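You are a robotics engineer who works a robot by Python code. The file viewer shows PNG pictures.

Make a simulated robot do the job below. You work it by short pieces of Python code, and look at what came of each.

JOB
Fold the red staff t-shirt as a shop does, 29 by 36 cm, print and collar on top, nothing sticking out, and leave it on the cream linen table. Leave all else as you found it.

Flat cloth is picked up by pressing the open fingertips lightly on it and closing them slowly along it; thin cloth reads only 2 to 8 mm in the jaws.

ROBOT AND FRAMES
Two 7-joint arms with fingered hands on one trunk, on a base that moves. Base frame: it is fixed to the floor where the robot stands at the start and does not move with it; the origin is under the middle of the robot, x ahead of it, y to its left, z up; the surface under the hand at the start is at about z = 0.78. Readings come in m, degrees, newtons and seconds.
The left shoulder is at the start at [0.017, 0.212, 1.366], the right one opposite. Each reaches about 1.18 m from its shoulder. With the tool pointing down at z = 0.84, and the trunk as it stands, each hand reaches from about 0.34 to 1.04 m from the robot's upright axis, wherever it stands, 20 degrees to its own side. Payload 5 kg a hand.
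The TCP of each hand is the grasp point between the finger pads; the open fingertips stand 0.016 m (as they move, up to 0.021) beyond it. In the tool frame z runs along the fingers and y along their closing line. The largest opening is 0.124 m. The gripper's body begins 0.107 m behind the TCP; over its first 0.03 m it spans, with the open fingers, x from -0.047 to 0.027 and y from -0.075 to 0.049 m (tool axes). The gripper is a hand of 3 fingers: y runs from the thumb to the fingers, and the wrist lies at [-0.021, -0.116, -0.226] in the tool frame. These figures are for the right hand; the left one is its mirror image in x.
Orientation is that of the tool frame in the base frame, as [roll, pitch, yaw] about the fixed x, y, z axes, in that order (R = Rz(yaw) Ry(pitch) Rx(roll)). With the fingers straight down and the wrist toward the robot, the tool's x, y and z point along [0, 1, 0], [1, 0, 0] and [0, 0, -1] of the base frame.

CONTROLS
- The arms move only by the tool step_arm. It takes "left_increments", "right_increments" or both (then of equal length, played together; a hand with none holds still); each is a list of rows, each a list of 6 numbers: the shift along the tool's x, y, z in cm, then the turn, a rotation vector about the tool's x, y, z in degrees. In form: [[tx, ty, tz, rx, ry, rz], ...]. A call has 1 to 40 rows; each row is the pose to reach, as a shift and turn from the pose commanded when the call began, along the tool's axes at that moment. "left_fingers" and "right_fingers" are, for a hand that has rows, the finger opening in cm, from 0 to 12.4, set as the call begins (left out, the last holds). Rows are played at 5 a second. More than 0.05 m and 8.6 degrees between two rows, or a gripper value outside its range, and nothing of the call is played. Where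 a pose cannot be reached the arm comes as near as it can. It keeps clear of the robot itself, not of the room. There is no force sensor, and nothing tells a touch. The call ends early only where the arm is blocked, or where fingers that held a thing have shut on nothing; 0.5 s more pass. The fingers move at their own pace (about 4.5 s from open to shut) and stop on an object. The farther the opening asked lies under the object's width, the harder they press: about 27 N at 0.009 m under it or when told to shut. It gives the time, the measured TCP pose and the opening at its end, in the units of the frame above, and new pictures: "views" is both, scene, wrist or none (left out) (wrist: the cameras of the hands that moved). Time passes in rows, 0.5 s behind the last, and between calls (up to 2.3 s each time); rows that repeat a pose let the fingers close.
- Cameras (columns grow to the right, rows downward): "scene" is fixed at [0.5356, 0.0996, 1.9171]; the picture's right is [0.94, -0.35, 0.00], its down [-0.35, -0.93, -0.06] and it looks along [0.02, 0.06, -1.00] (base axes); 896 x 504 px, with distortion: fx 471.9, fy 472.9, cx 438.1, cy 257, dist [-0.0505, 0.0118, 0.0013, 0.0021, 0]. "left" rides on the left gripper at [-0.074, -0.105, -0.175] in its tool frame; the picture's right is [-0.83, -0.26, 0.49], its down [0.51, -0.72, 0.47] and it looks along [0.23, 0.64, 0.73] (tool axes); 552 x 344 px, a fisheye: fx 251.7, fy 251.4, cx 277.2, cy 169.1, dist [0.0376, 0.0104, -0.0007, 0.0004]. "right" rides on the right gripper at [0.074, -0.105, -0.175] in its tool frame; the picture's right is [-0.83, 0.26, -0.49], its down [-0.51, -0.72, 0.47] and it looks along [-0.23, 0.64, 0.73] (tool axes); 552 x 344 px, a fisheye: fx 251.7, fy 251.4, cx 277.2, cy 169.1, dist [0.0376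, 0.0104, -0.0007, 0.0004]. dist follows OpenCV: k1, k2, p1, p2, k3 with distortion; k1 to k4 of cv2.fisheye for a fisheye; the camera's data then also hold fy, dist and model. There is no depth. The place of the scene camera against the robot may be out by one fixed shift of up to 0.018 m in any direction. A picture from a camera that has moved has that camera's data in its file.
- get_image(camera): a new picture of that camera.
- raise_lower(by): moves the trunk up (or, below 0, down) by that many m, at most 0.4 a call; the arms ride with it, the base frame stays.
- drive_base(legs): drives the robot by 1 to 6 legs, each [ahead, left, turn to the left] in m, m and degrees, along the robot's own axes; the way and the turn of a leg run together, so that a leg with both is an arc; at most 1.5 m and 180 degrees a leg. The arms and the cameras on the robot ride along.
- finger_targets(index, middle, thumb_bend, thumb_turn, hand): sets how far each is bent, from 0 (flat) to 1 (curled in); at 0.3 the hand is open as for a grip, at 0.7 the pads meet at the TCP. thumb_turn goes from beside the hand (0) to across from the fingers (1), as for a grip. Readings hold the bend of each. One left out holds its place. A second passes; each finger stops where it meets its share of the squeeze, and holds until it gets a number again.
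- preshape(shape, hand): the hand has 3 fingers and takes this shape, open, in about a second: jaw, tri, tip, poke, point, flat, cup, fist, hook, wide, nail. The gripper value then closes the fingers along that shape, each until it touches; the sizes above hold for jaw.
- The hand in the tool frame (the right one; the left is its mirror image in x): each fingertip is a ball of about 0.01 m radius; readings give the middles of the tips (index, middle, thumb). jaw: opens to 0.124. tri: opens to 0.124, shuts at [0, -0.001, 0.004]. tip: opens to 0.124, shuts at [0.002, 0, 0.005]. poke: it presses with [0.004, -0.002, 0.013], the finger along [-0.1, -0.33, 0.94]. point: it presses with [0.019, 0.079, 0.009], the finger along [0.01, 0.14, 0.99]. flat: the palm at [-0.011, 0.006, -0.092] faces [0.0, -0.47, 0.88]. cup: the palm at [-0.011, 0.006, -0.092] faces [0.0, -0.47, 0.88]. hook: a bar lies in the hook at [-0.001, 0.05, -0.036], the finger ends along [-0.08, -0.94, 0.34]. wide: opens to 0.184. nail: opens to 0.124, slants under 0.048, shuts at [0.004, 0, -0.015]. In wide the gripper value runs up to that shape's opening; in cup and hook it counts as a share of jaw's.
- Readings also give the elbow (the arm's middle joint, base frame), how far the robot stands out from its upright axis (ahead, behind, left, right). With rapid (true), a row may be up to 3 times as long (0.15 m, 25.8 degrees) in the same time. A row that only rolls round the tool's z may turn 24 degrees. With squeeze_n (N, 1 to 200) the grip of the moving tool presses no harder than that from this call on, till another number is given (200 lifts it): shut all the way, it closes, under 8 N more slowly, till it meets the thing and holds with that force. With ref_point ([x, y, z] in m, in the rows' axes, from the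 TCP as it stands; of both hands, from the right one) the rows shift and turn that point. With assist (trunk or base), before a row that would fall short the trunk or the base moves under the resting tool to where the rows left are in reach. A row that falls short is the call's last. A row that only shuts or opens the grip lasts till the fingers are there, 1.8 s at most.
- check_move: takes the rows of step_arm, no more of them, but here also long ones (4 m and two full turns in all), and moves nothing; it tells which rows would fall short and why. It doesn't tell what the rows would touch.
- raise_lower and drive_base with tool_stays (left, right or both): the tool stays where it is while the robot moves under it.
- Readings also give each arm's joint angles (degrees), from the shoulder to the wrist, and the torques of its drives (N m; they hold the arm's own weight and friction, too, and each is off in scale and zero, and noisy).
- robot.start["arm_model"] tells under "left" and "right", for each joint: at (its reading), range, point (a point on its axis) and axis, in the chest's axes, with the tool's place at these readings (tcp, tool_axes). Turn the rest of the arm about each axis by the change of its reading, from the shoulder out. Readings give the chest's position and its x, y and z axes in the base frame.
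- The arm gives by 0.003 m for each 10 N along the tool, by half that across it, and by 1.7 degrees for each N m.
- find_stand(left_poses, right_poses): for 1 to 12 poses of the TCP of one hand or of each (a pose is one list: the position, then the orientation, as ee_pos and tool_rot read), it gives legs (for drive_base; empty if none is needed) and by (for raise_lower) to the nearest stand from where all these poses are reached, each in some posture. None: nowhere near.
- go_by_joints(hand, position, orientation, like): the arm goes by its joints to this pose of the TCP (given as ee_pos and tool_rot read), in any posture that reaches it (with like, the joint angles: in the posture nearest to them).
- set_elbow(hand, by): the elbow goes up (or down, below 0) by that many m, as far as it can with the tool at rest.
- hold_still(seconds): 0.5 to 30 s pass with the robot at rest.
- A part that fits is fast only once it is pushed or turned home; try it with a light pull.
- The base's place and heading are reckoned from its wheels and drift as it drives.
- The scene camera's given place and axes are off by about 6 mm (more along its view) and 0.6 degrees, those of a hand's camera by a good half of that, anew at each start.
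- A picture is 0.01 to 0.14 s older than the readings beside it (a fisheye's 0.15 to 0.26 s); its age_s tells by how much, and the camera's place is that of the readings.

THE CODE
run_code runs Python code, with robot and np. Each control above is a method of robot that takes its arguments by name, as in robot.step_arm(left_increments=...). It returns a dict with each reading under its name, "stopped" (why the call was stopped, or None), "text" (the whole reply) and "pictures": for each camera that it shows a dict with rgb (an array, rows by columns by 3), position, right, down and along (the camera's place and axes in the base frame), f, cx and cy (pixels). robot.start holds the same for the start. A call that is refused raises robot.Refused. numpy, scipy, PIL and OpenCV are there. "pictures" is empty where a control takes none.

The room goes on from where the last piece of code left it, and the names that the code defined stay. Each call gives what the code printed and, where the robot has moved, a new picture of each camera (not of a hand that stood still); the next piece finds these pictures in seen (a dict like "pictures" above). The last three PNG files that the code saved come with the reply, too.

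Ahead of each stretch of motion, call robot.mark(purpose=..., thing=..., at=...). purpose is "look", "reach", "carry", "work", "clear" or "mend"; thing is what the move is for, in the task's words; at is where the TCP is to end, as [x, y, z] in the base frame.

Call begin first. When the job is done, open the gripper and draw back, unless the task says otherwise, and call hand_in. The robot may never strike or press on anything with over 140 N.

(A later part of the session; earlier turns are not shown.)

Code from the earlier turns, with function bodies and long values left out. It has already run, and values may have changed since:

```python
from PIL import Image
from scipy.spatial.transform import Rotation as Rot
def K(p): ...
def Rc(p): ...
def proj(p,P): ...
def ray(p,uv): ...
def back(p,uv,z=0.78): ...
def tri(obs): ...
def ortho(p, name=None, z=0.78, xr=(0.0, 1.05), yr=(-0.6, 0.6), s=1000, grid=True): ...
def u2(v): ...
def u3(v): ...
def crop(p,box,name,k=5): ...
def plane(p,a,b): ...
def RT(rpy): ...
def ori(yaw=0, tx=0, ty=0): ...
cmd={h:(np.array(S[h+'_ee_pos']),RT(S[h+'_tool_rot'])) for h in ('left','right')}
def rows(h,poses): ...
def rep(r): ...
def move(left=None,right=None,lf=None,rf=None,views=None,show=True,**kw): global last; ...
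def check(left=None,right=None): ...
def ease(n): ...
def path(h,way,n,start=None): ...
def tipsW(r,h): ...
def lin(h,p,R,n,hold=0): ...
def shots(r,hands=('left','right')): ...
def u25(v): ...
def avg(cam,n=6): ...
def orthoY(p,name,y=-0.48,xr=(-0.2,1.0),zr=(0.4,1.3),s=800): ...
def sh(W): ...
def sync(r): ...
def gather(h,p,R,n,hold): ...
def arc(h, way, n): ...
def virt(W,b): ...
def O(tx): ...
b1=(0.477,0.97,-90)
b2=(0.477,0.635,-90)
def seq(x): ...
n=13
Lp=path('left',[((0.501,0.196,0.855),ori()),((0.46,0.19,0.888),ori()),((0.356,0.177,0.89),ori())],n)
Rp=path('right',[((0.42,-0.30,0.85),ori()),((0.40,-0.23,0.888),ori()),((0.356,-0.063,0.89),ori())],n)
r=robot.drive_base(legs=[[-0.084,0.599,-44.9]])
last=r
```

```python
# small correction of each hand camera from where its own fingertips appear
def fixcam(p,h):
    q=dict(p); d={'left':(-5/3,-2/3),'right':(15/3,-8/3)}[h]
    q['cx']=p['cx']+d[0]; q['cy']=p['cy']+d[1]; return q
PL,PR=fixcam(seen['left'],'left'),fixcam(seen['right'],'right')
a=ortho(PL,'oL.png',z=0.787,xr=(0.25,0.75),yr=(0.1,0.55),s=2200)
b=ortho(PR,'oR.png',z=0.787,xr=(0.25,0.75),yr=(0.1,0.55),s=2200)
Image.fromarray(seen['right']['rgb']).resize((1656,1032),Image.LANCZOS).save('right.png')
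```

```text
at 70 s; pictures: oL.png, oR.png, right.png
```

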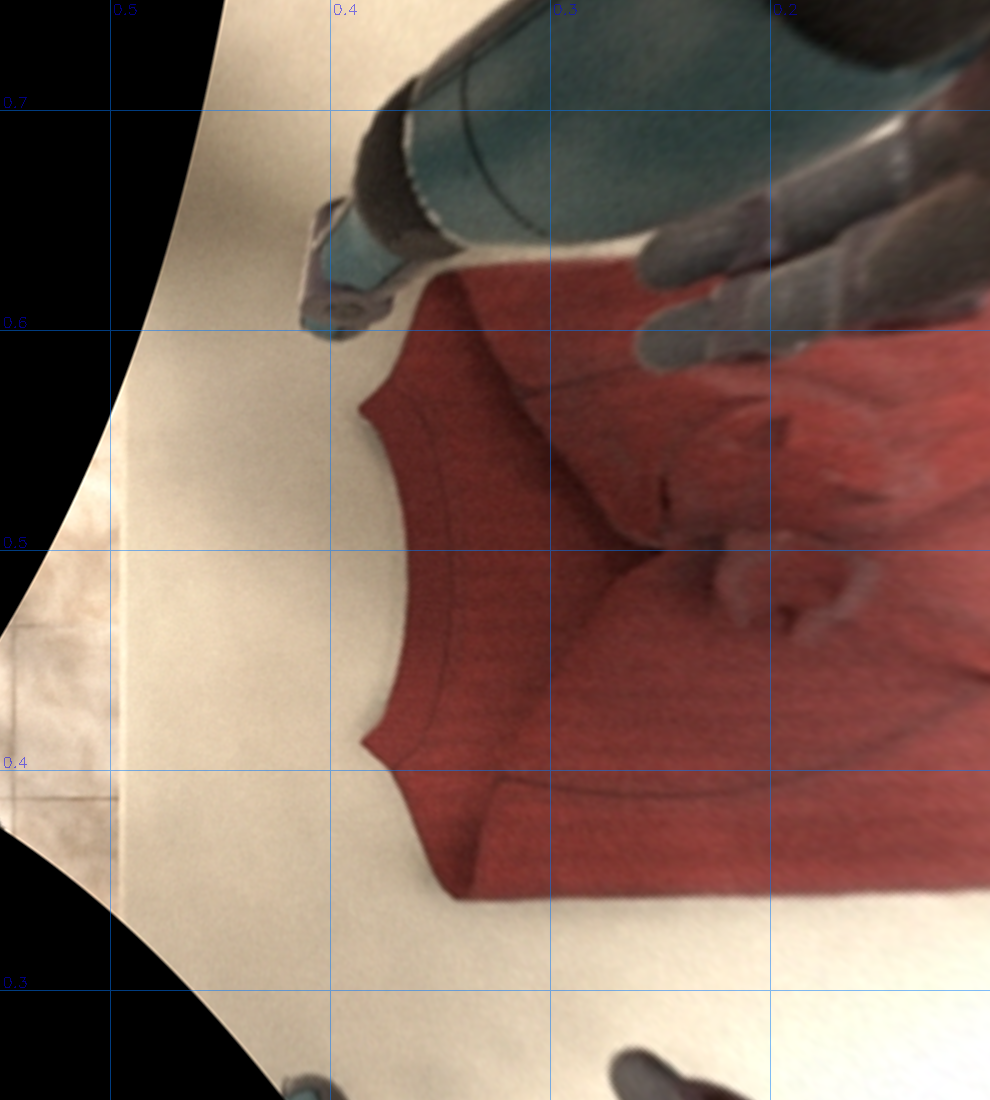

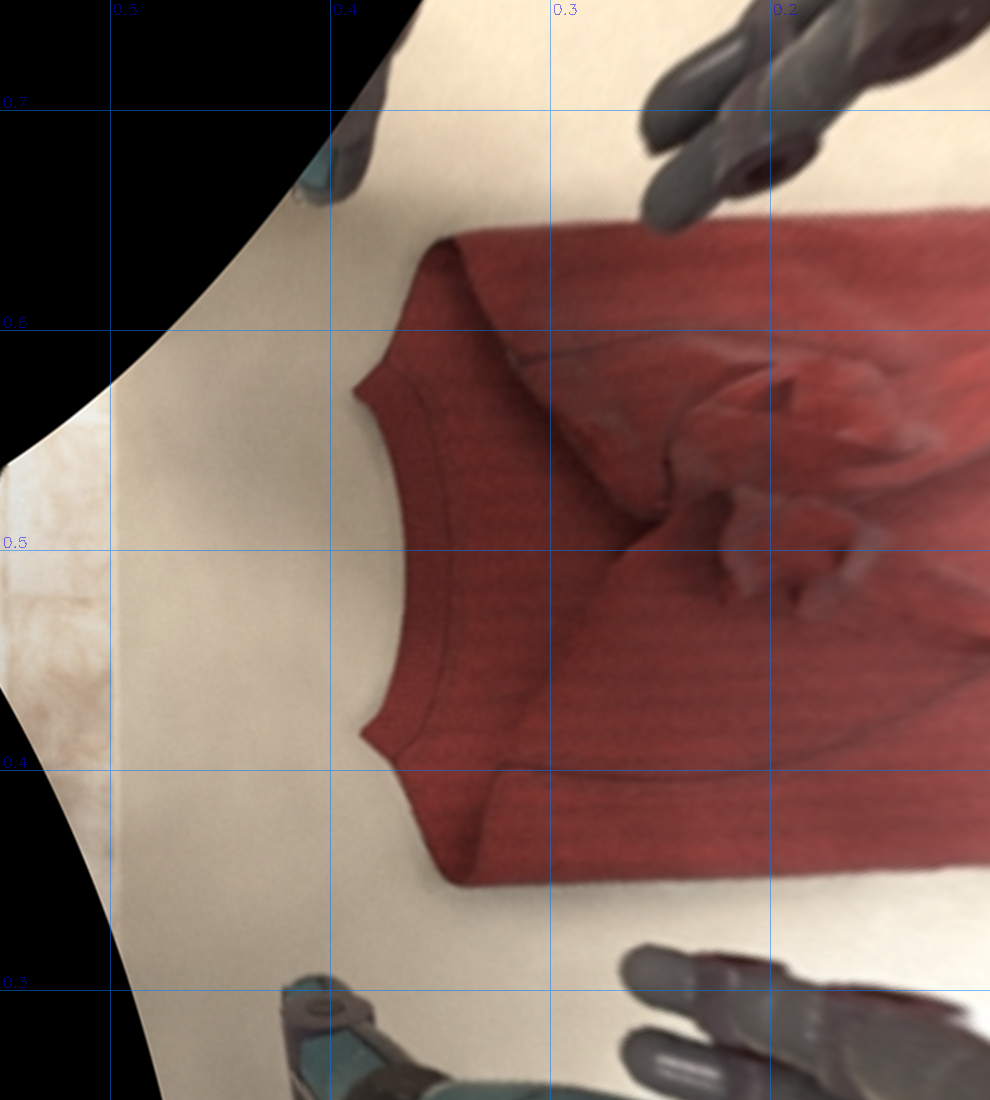

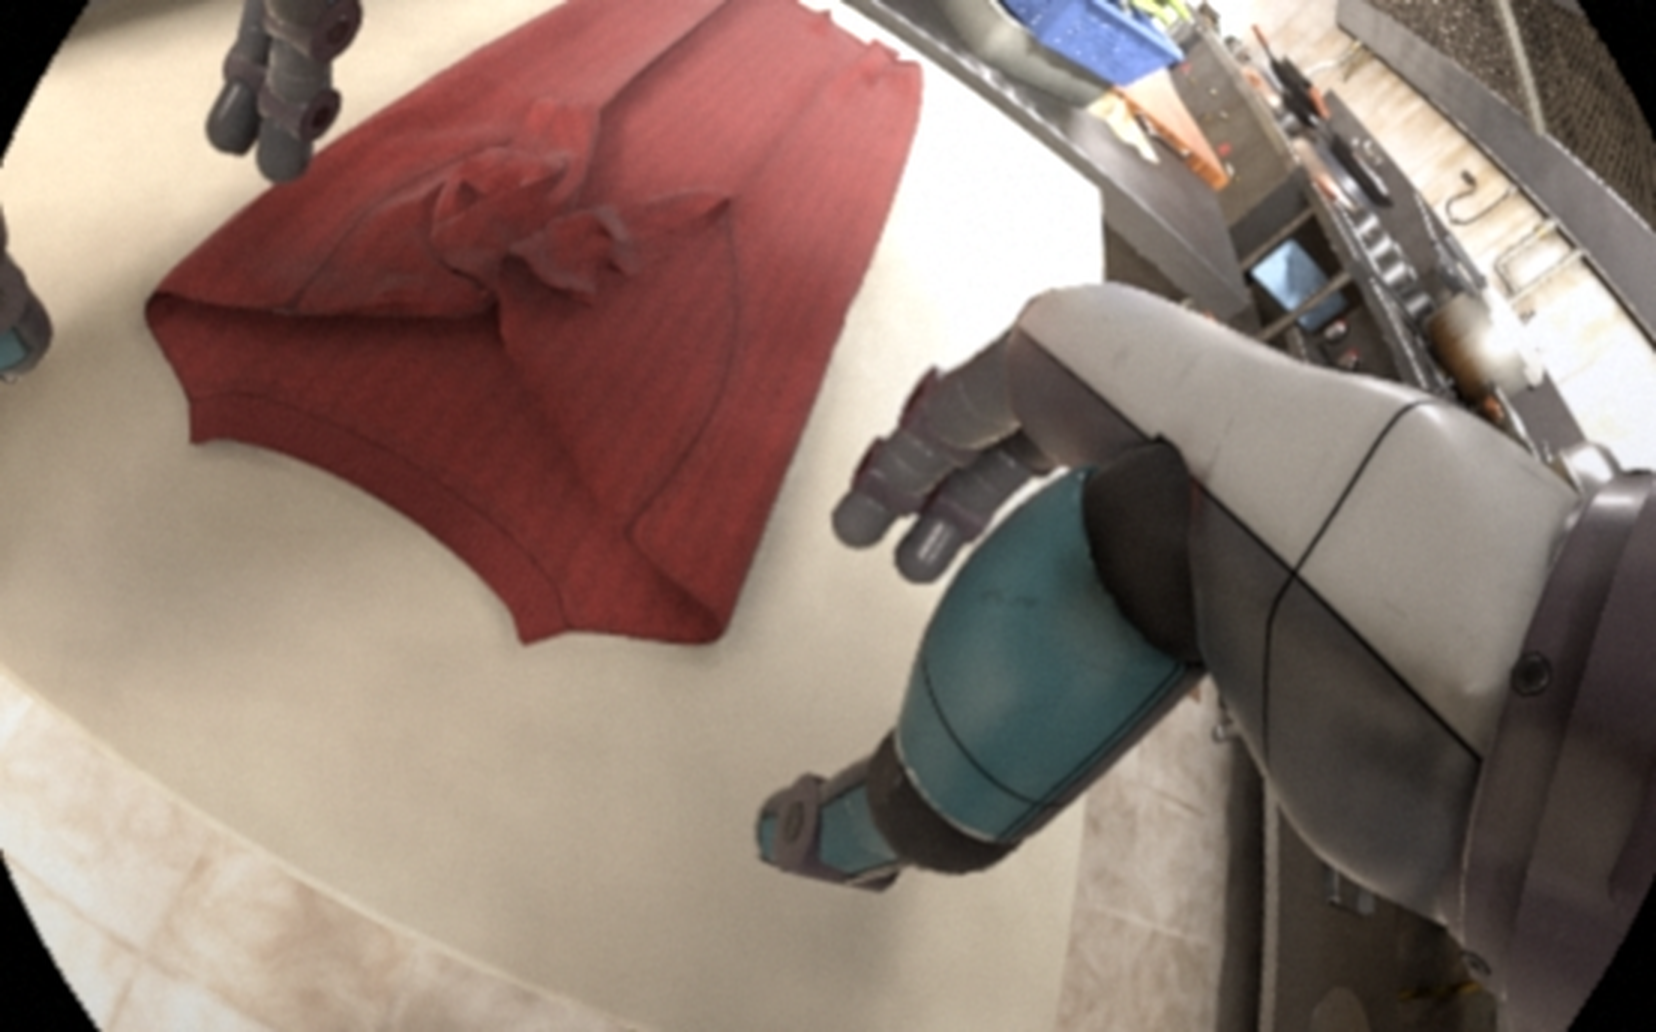

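```python
robot.mark(purpose="reach",thing="red staff t-shirt: press on both shoulders",at=[0.603,0.338,0.807])
n=10
Lp=path('left',[((0.597,0.343,0.85),O(6)),((0.603,0.338,0.825),O(8)),((0.603,0.338,0.807),O(8))],n)
Rp=path('right',[((0.366,0.343,0.85),O(6)),((0.373,0.336,0.825),O(8)),((0.373,0.336,0.807),O(8))],n)
r=move(left=Lp,right=Rp,views='both')
for k in ['left','right']:
    Image.fromarray(r['pictures'][k]['rgb']).resize((1104,688),Image.LANCZOS).save(k+'.png')
```

```text
t 72.7 stopped None
left pos [0.604, 0.3382, 0.8077] err mm [1.  0.2 0.7] rot err [-0.1 -0.1 -0.1] w 0.079
   tips [[-0.0083, 0.0497, 0.0052], [0.0157, 0.0491, 0.0052], [0.0003, -0.0512, 0.0041]] bend [0.44, 0.45, 0.45, 0.99]
   q [32.5, 29.4, -36.7, 102.9, 18.8, -79.5, 39.1] tau [26.54, 10.03, 10.38, 12.98, -0.36, 0.75, 0.12] elbow [0.887, 0.7729, 0.9809]
right pos [0.3739, 0.3355, 0.8086] err mm [ 0.9 -0.5  1.6] rot err [-0.2  0.1  0. ] w 0.0793
   tips [[0.0086, 0.0484, 0.005], [-0.0155, 0.0501, 0.004], [0.0001, -0.0502, 0.004]] bend [0.44, 0.44, 0.45, 0.99]
   q [27.8, 13.8, -26.9, 101.0, 6.8, -84.3, 28.3] tau [34.19, 3.21, 1.24, 9.88, -0.09, 0.14, 0.21] elbow [0.1499, 0.795, 0.9289]
chest [0.4607, 0.9845, 1.3699] base [0.4602, 0.9789, -90.5]
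at 73 s; pictures: scene, right, left, left.png, right.png
```

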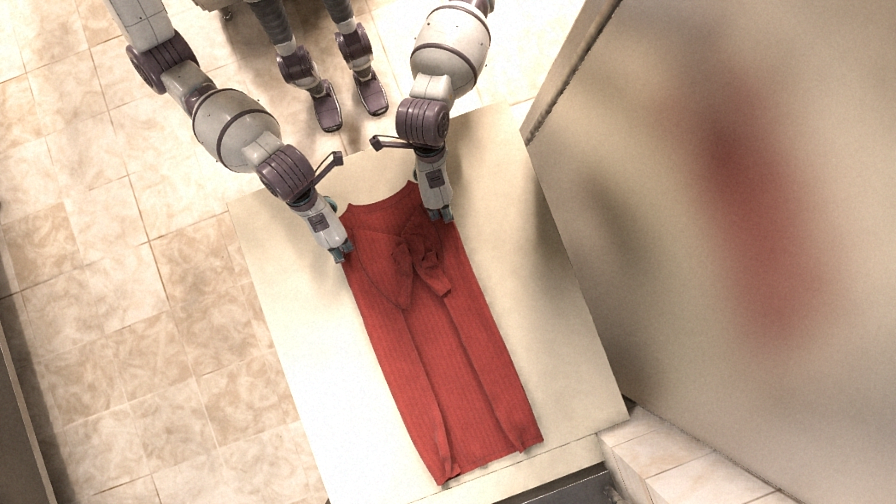

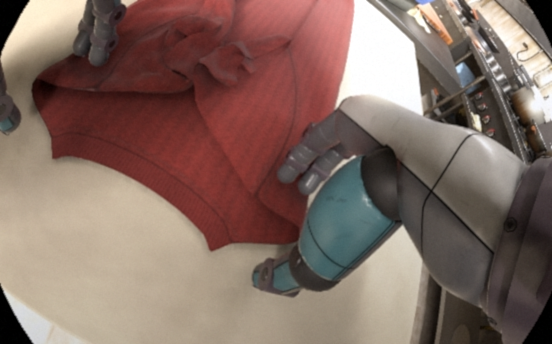

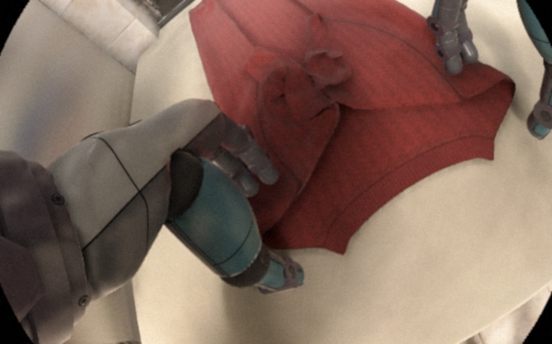

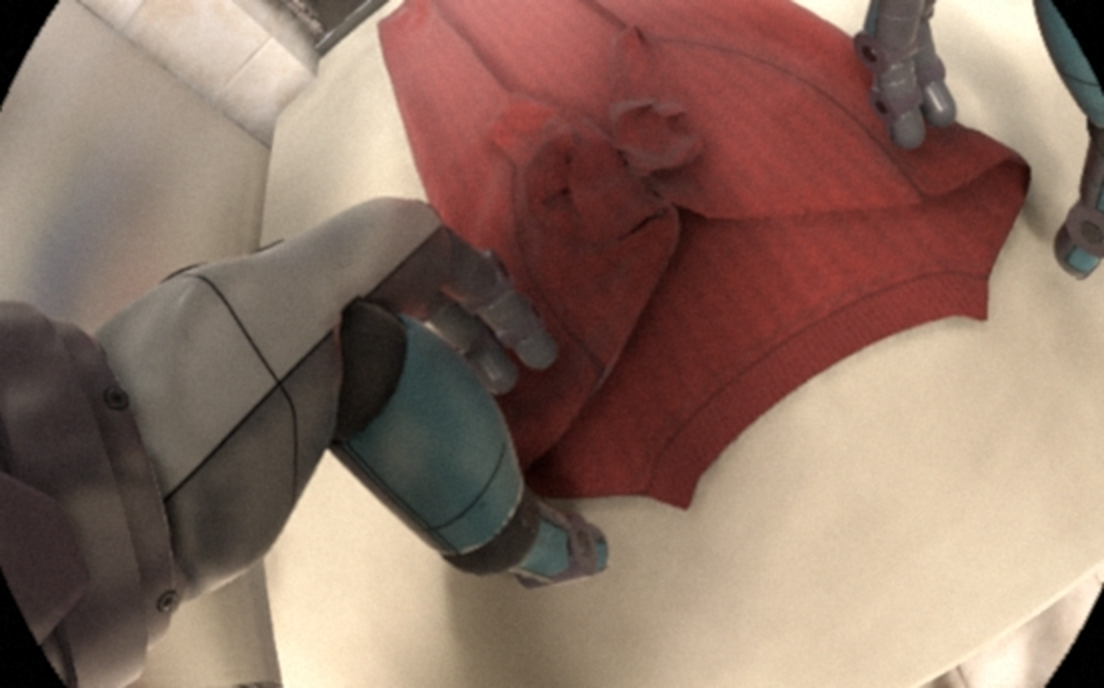

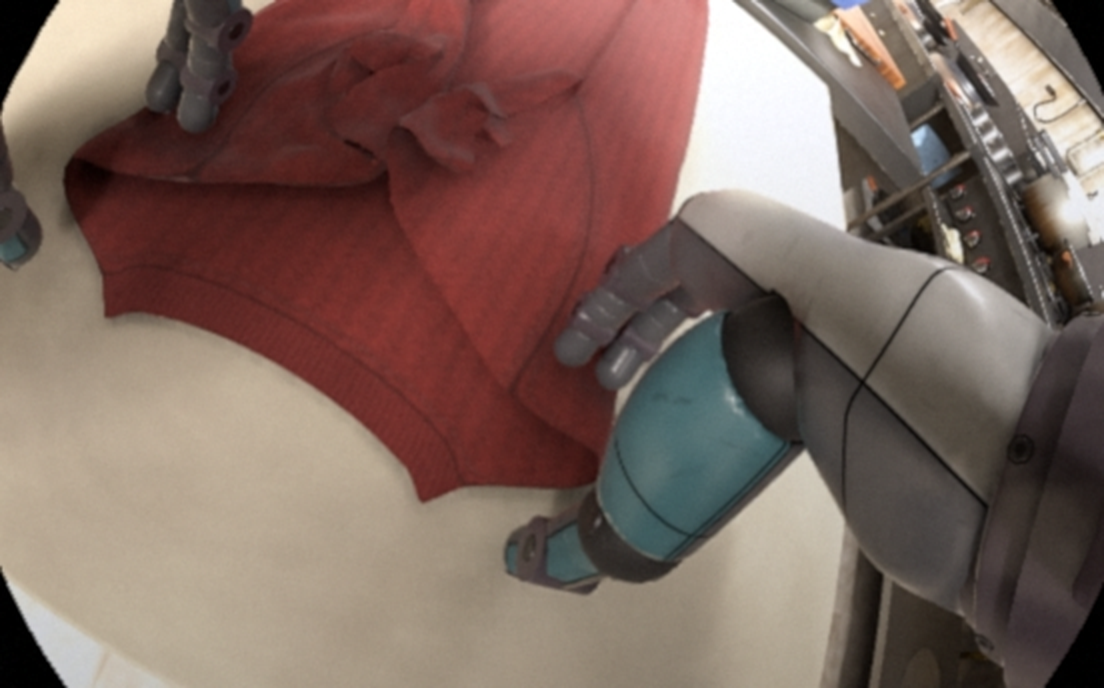

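```python
robot.mark(purpose="work",thing="red staff t-shirt: slide the shoulders over the table's edge",at=[0.603,0.510,0.806])
n=14
Lp=[(np.array([0.604,0.338+0.172*t,0.8056]),O(8)) for t in np.r_[0,ease(n)]]
Rp=[(np.array([0.373,0.336+0.176*t,0.8066]),O(8)) for t in np.r_[0,ease(n)]]
r=move(left=Lp,right=Rp,views='both')
def shots2(r,hands=('left','right'),k=2.5):
    ortho(r['pictures']['scene'],'o_scene.png',z=0.79,xr=(0.15,0.8),yr=(-0.35,0.65),s=1300)
    for h in hands:
        if h in r['pictures']: Image.fromarray(r['pictures'][h]['rgb']).resize((int(552*k),int(344*k)),Image.LANCZOS).save(h+'.png')
shots2(r)
```

```text
t 76.2 stopped None
left pos [0.6047, 0.5107, 0.8071] err mm [0.7 0.7 1.5] rot err [-0.4  0.  -0.1] w 0.0805
   tips [[-0.0083, 0.0497, 0.0052], [0.0156, 0.0494, 0.0049], [0.0003, -0.0512, 0.0041]] bend [0.44, 0.44, 0.44, 0.99]
   q [15.6, 37.3, -36.7, 124.8, 11.8, -82.9, 48.1] tau [13.14, 13.99, 7.84, 12.01, -0.15, 0.23, 0.05] elbow [0.9449, 0.895, 0.9779]
right pos [0.3737, 0.511, 0.808] err mm [ 0.7 -1.   1.4] rot err [-0.5  0.  -0. ] w 0.0805
   tips [[0.0083, 0.049, 0.0043], [-0.0147, 0.0502, 0.0044], [0.0003, -0.0502, 0.004]] bend [0.44, 0.44, 0.44, 0.99]
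   q [9.8, 19.2, -28.9, 123.4, 0.7, -88.4, 33.9] tau [17.89, 5.68, 0.41, 9.67, 0.04, -0.18, 0.15] elbow [0.108, 0.938, 0.9089]
chest [0.4605, 0.9853, 1.3704] base [0.4602, 0.979, -90.5]
at 77 s; pictures: scene, right, left, o_scene.png, left.png, right.png
```

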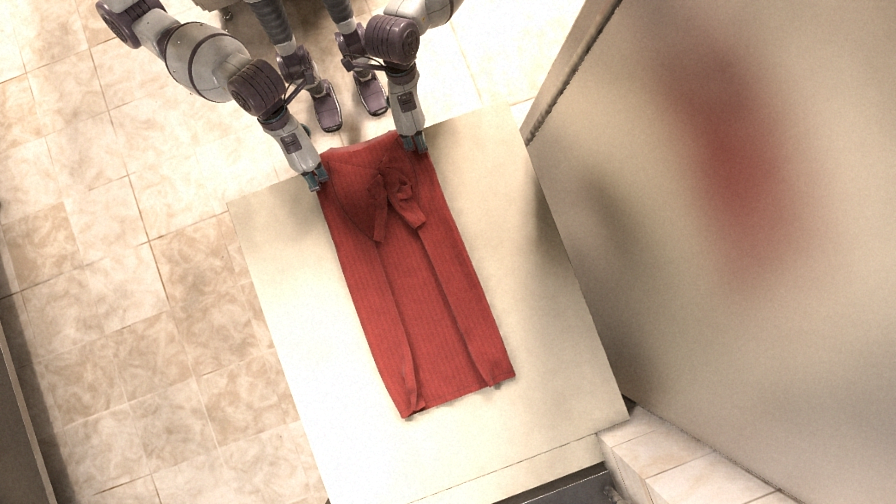

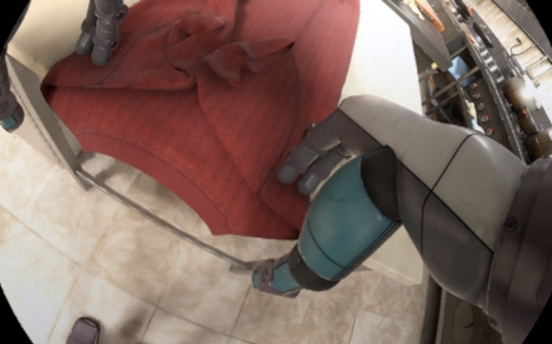

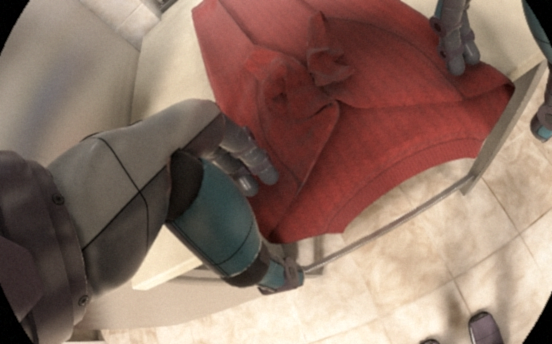

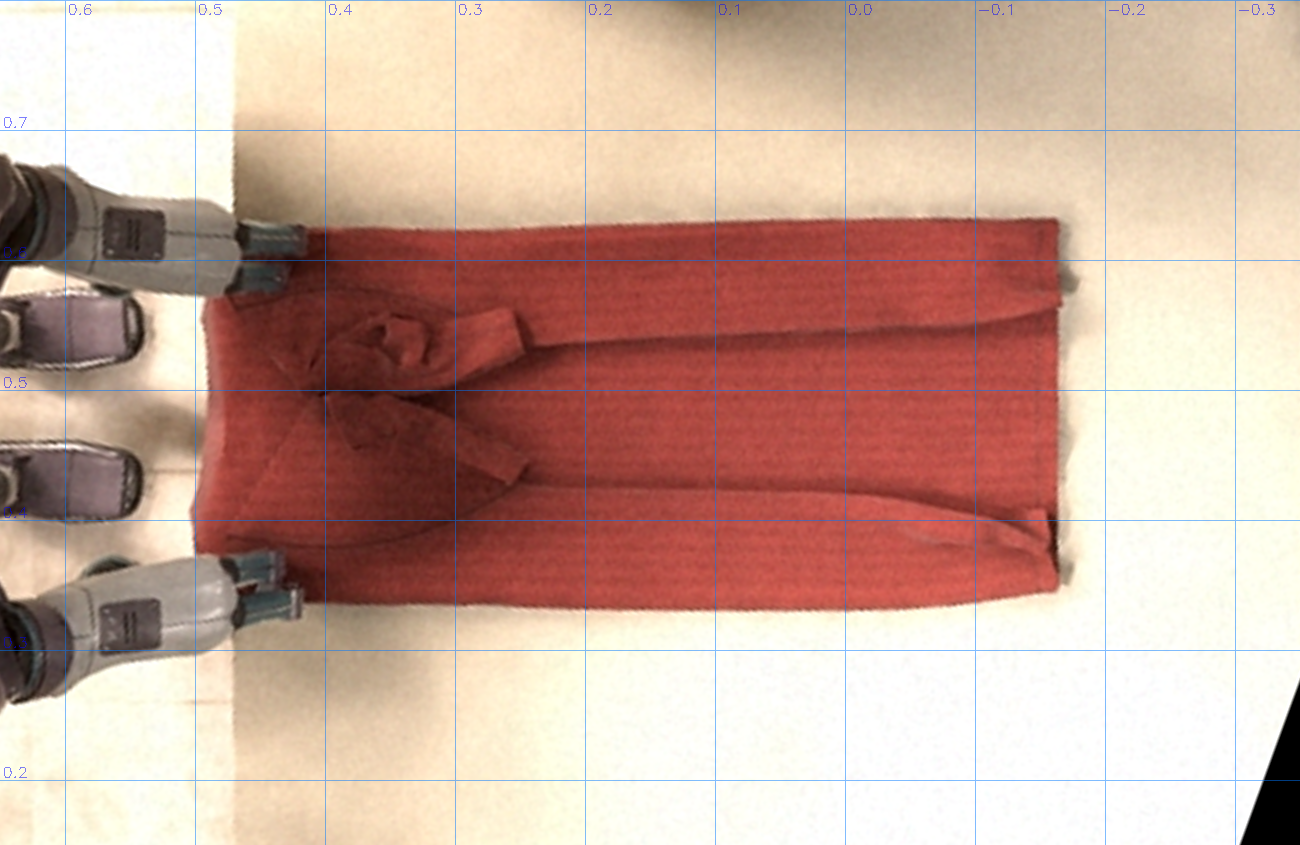

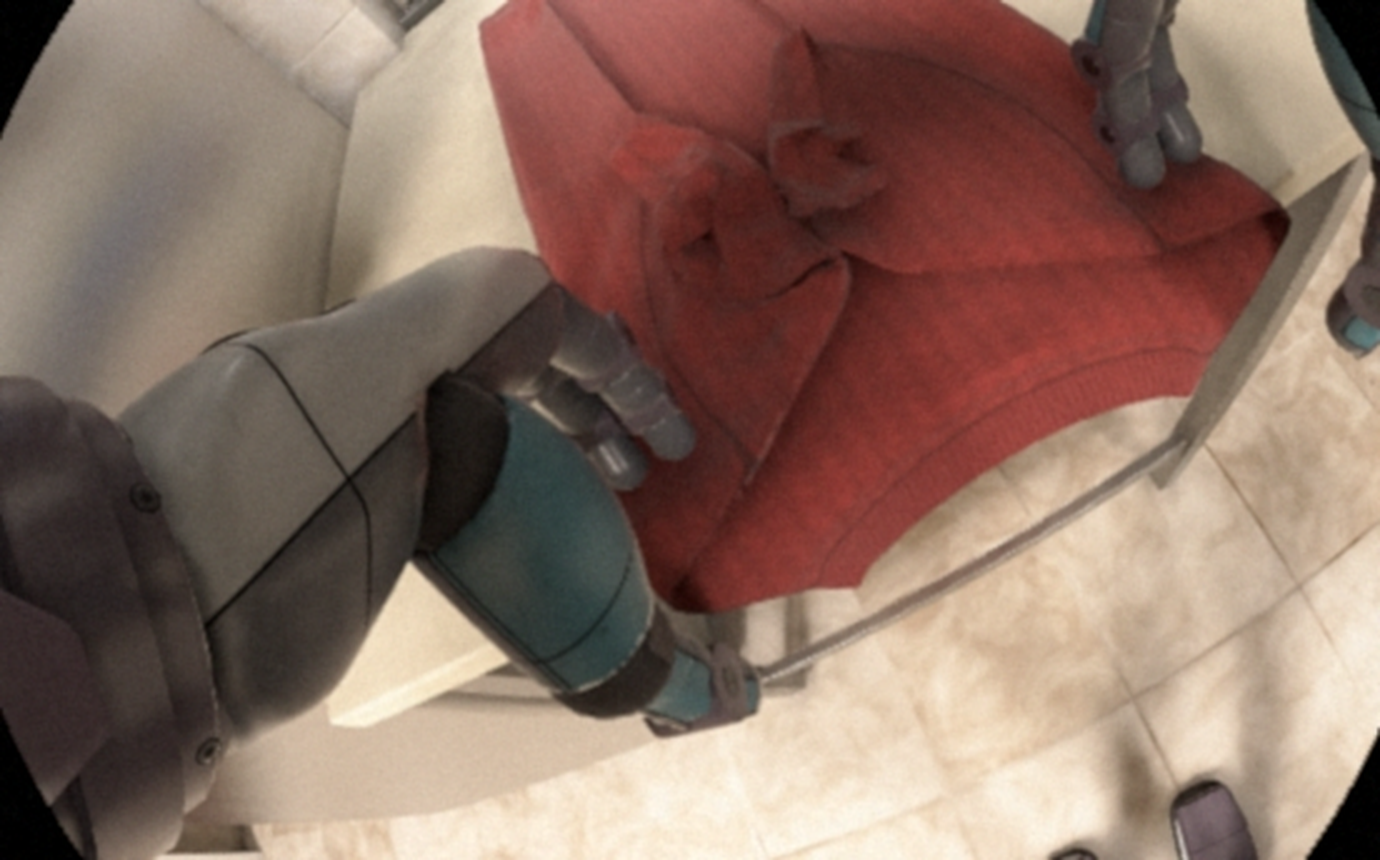

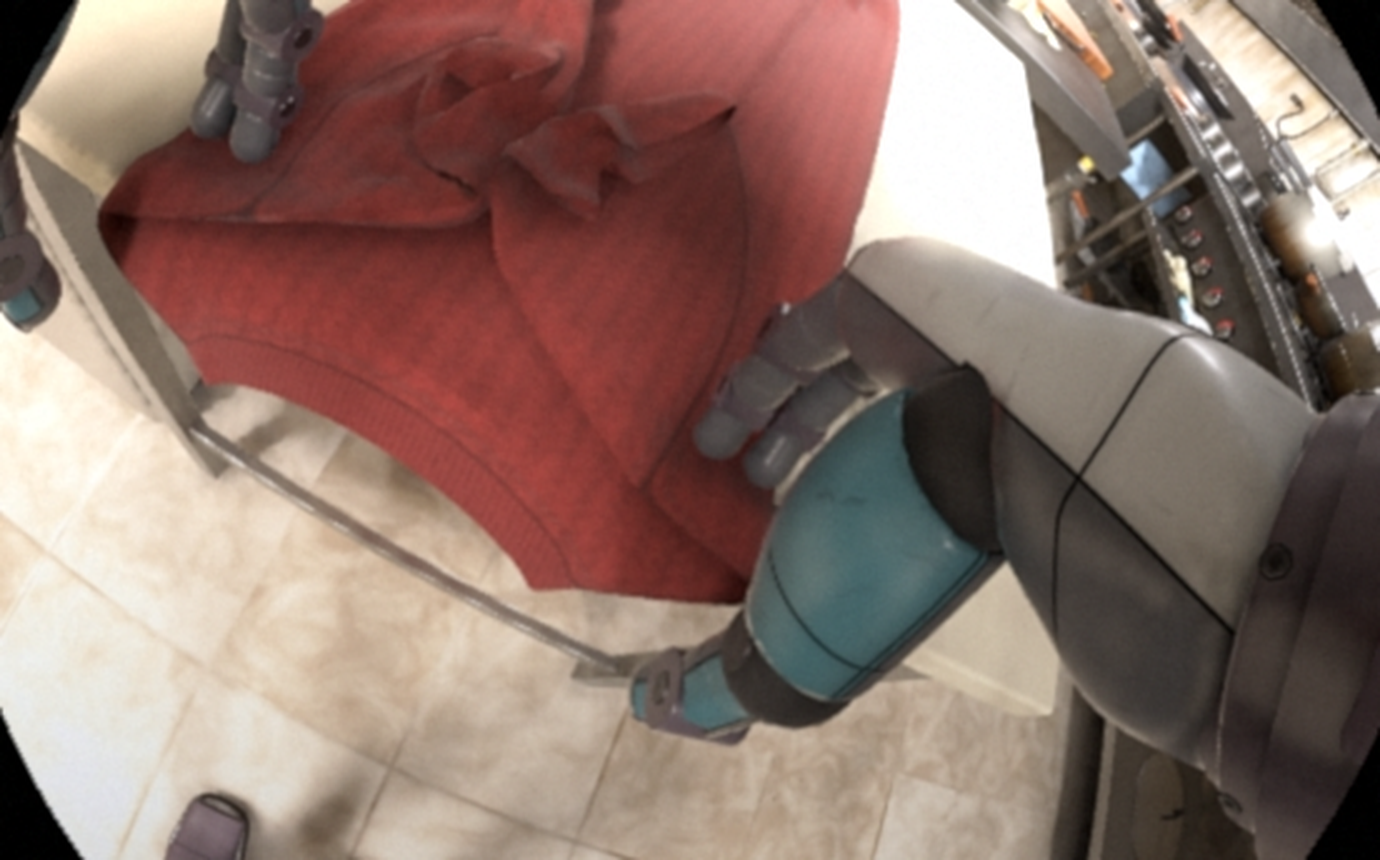

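```python
PL,PR=fixcam(last['pictures']['left'],'left'),fixcam(last['pictures']['right'],'right')
for k,(a,b) in {'collar far':((860,587),(205,383)),'collar near':((1190,396),(530,590)),'neck seam far':((818,586),(188,345)),'neck seam near':((1213,355),(578,590)),
   'corner far':((678,602),(100,220)),'corner near':((1288,225),(755,600)),'S far':((750,483),(240,219)),'S near':((1165,250),(652,497))}.items():
    X,res=tri([(PL,u25(a)),(PR,u25(b))]); print(k,X.round(4),np.round(res,4))
for z in (0.78,0.785):
    print(z,back(PL,u25([(335,708),(480,655),(1290,170)]),z).round(4),back(PR,u25([(1050,690),(930,645),(60,140)]),z).round(4))
print('table corner far', tri([(PL,u25((330,710))),(PR,u25((15,110)))]))
for h in ('left','right'): print(tipsW(last,h).round(4))
```

```text
collar far [0.56   0.5418 0.771 ] [0.0005 0.0005]
collar near [0.4177 0.5435 0.7647] [0.0001 0.0001]
neck seam far [0.5727 0.5353 0.7763] [0.0004 0.0004]
neck seam near [0.4028 0.5371 0.7716] [0.0003 0.0003]
corner far [0.6073 0.5305 0.8184] [0.0003 0.0003]
corner near [0.3379 0.5131 0.7791] [0.0023 0.0023]
S far [0.5728 0.4995 0.8085] [0.0016 0.0016]
S near [0.3945 0.4962 0.7844] [0.001 0.001]
0.78 [[0.8521 0.4889 0.78  ]
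 [0.7285 0.4983 0.78  ]
 [0.3154 0.4973 0.78  ]] [[0.1374 0.485  0.78  ]
 [0.2402 0.493  0.78  ]
 [0.6948 0.4995 0.78  ]]
0.785 [[0.8446 0.4913 0.785 ]
 [0.7239 0.5005 0.785 ]
 [0.3204 0.4995 0.785 ]] [[0.1446 0.4875 0.785 ]
 [0.245  0.4953 0.785 ]
 [0.6891 0.5017 0.785 ]]
table corner far (array([-0.0670003 ,  0.76867491,  1.38559462]), [np.float64(0.01097554707818915), np.float64(0.01097554707818945)])
[[0.5963 0.4621 0.7954]
 [0.6202 0.4624 0.7957]
 [0.6051 0.562  0.8098]]
[[0.382  0.463  0.7973]
 [0.359  0.4618 0.7971]
 [0.374  0.5613 0.8106]]
at 77 s; pictures: none, as the robot has not moved
```

```python
robot.mark(purpose="reach",thing="red staff t-shirt: both shoulder corners, thumbs underneath",at=[0.610,0.505,0.80])
def under(h,x):
    p0,r0=cmd[h]
    w=[((p0[0],0.514,0.822),O(2)),((x,0.523,0.812),O(-19)),((x,0.519,0.788),O(-39)),((x,0.488,0.789),O(-48))]
    return [cmd[h]]*3+arc(h,w,15)
Lp=under('left',0.610); Rp=under('right',0.370)
c=check(left=Lp,right=Rp)
if 'every row is in reach' in c['text']:
    r=move(left=Lp,right=Rp,lf=6.5,rf=6.5,views='both'); shots2(r)
    for h in ('left','right'): print(tipsW(last,h).round(4))
```

```text
every row is in reach
left fingertips at the last pose, as now bent (base frame): [[0.602, 0.451, 0.822], [0.627, 0.451, 0.824], [0.611, 0.519, 0.749]]
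right fingertips at the last pose, as now bent (base frame): [[0.379, 0.452, 0.822], [0.356, 0.451, 0.823], [0.371, 0.519, 0.748]]
t 81.9 stopped None
left pos [0.6104, 0.4881, 0.7892] err mm [0.4 0.1 0.2] rot err [ 0.2  0.1 -0.2] w 0.0655
   tips [[-0.0089, 0.0425, 0.0043], [0.014, 0.0421, 0.0045], [-0.0001, -0.0428, 0.0035]] bend [0.49, 0.49, 0.49, 1.0]
   q [-8.4, 31.2, -32.8, 113.9, -78.7, -40.0, 98.1] tau [4.09, 10.59, 4.0, 15.46, -0.95, -0.27, 0.13] elbow [0.904, 1.0669, 0.959]
right pos [0.371, 0.4882, 0.7885] err mm [ 1.   0.2 -0.5] rot err [0.1 0.1 0.2] w 0.0648
   tips [[0.0089, 0.0417, 0.0053], [-0.0152, 0.0416, 0.0046], [-0.0006, -0.0426, 0.0036]] bend [0.49, 0.49, 0.49, 1.0]
   q [-14.1, 11.8, -22.5, 112.4, -86.5, -24.4, 89.3] tau [2.76, 1.4, -2.69, 14.26, -0.45, -0.34, 0.32] elbow [0.1659, 1.1299, 0.924]
chest [0.4608, 0.9845, 1.37] base [0.4602, 0.979, -90.5]
[[0.6014 0.4564 0.8178]
 [0.6243 0.4564 0.8173]
 [0.6103 0.5143 0.7551]]
[[0.3801 0.4563 0.8159]
 [0.356  0.4568 0.8163]
 [0.3703 0.5141 0.7545]]
at 82 s; pictures: scene, right, left, o_scene.png, left.png, right.png
```

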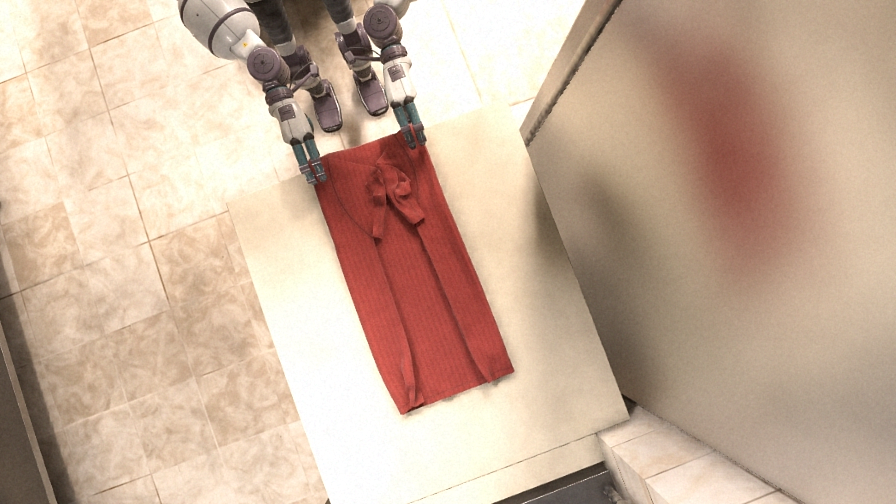

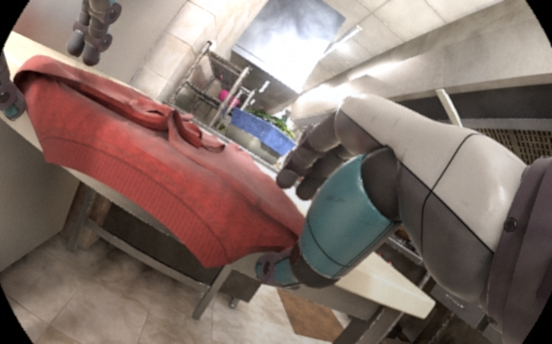

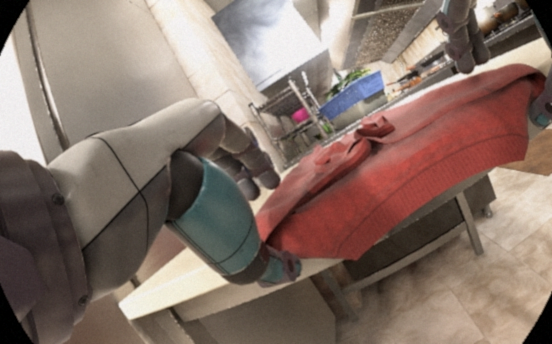

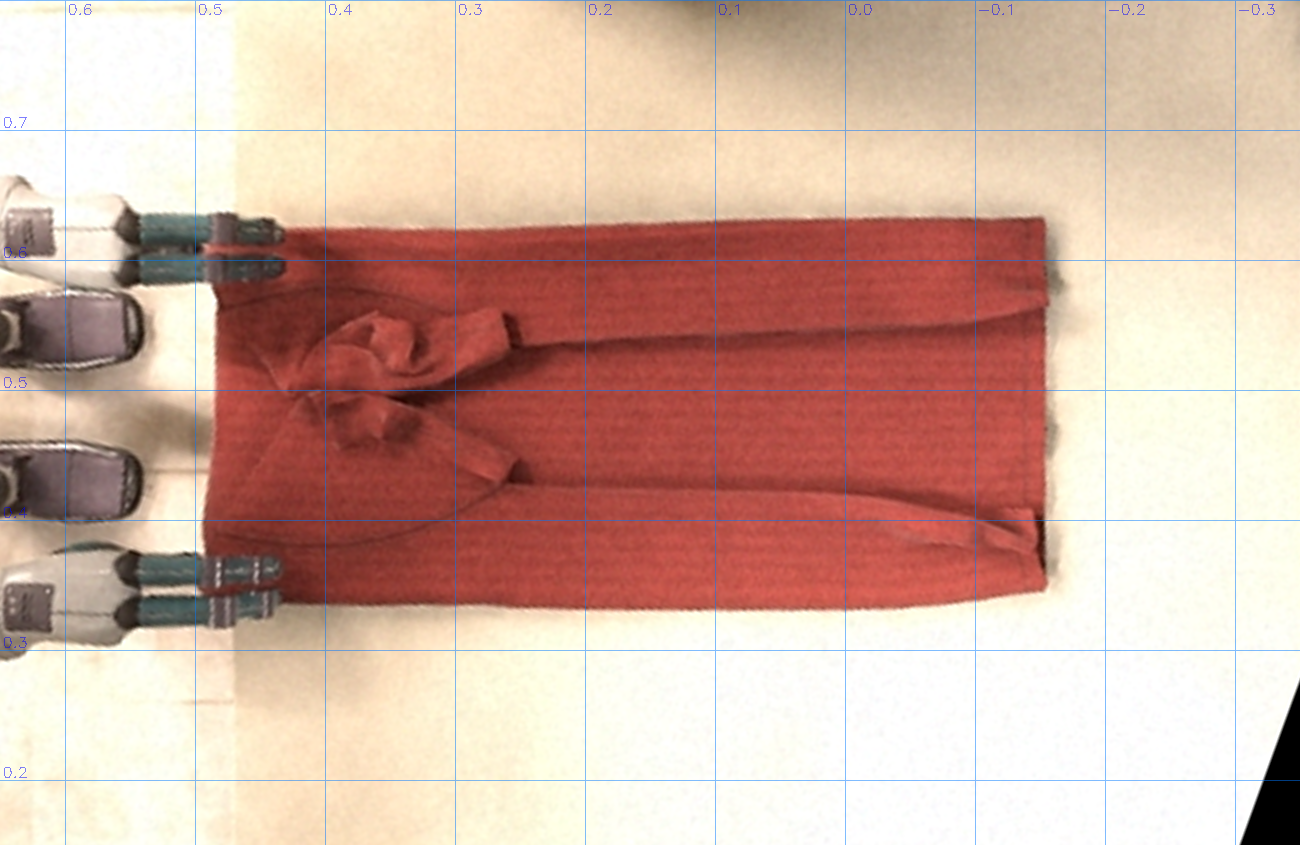

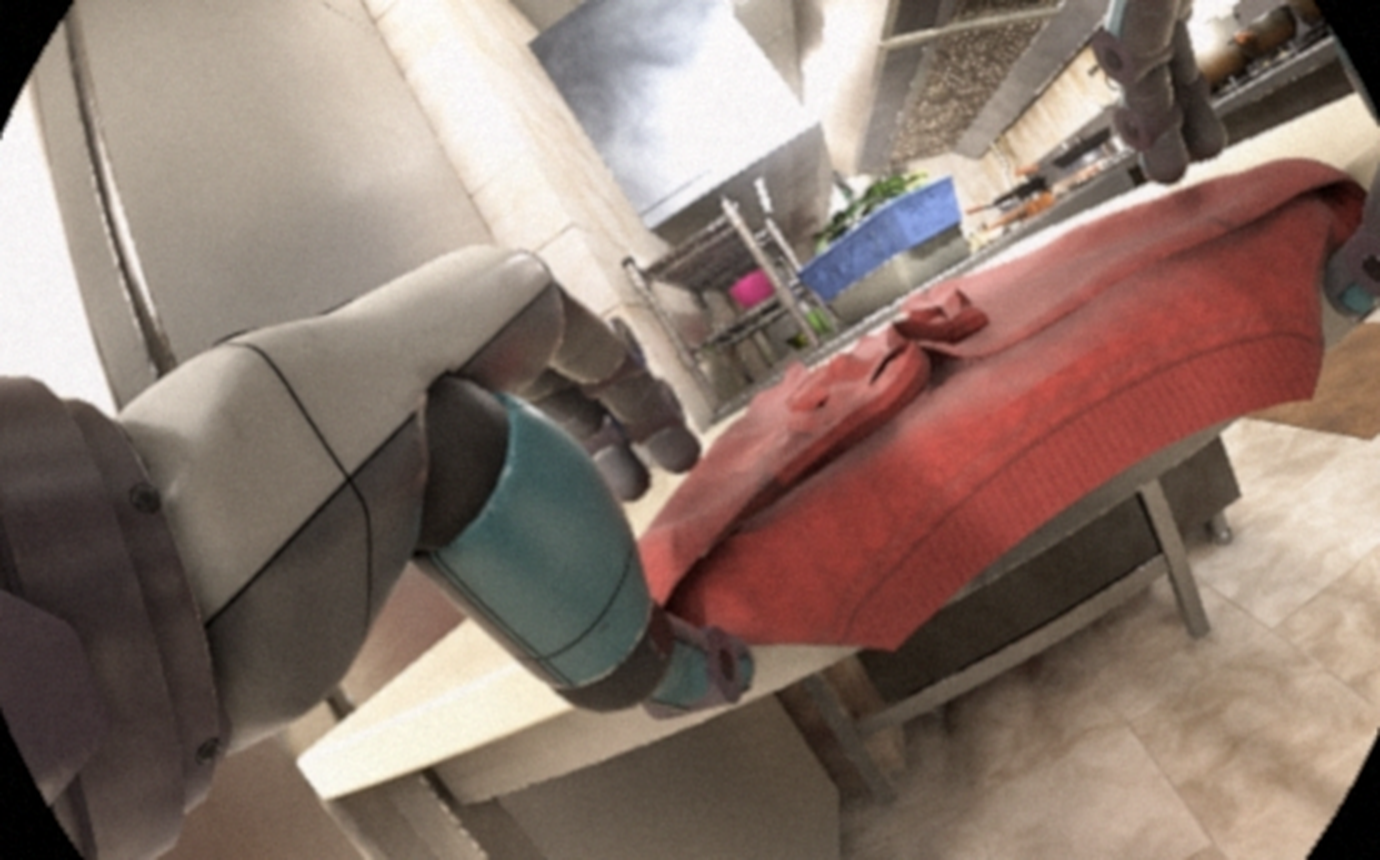

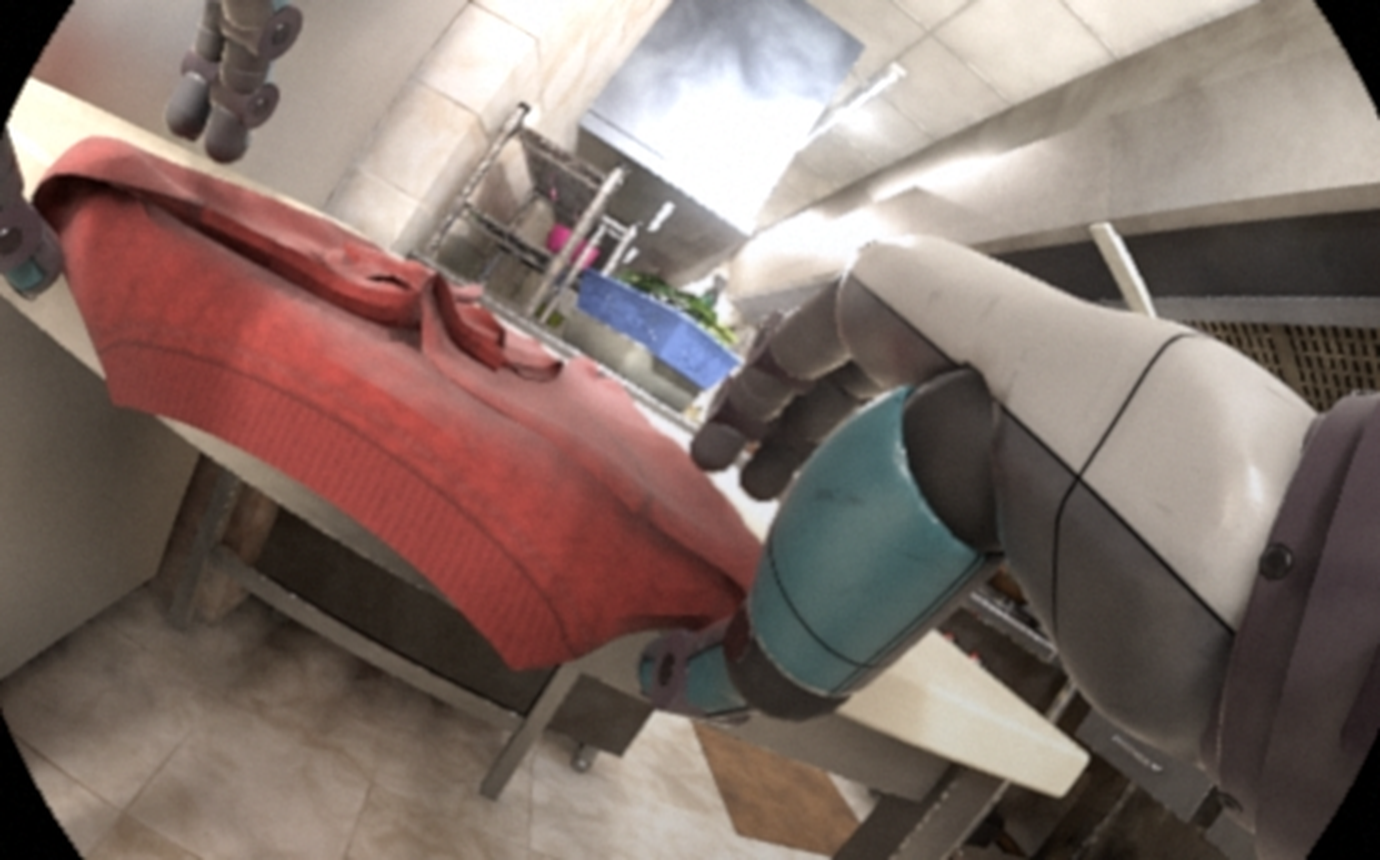

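```python
PL,PR=fixcam(last['pictures']['left'],'left'),fixcam(last['pictures']['right'],'right')
for k,(a,b) in {'collar far':((894,650),(112,404)),'collar near':((1312,398),(512,670)),'neck seam far':((843,643),(98,350)),'neck seam near':((1322,345),(573,660)),
   'S far':((705,562),(150,210)),'S near':((1235,228),(650,520))}.items():
    X,res=tri([(PL,u25(a)),(PR,u25(b))]); print(k,X.round(4),np.round(res,4))
def cr2(p,box,k=7):
    a=p['rgb'][box[1]:box[3],box[0]:box[2]]; a=(255*(a/255.)**0.7).astype(np.uint8)
    return np.array(Image.fromarray(a).resize((a.shape[1]*k,a.shape[0]*k),Image.LANCZOS))
Image.fromarray(np.hstack([cr2(PL,(240,190,370,300)),cr2(PR,(0,40,80,150))])).save('c1.png')
Image.fromarray(np.hstack([cr2(PR,(190,190,320,300)),cr2(PL,(472,50,552,160))])).save('c2.png')
```

```text
collar far [0.5598 0.5227 0.7385] [0.0012 0.0012]
collar near [0.4168 0.5334 0.7403] [0.0011 0.0011]
neck seam far [0.5712 0.5241 0.7496] [0.0004 0.0004]
neck seam near [0.4027 0.5288 0.7492] [0.0012 0.0012]
S far [0.6058 0.4852 0.7832] [0.0017 0.0017]
S near [0.3996 0.507  0.7897] [0.0002 0.0002]
at 82 s; pictures: c1.png, c2.png
```

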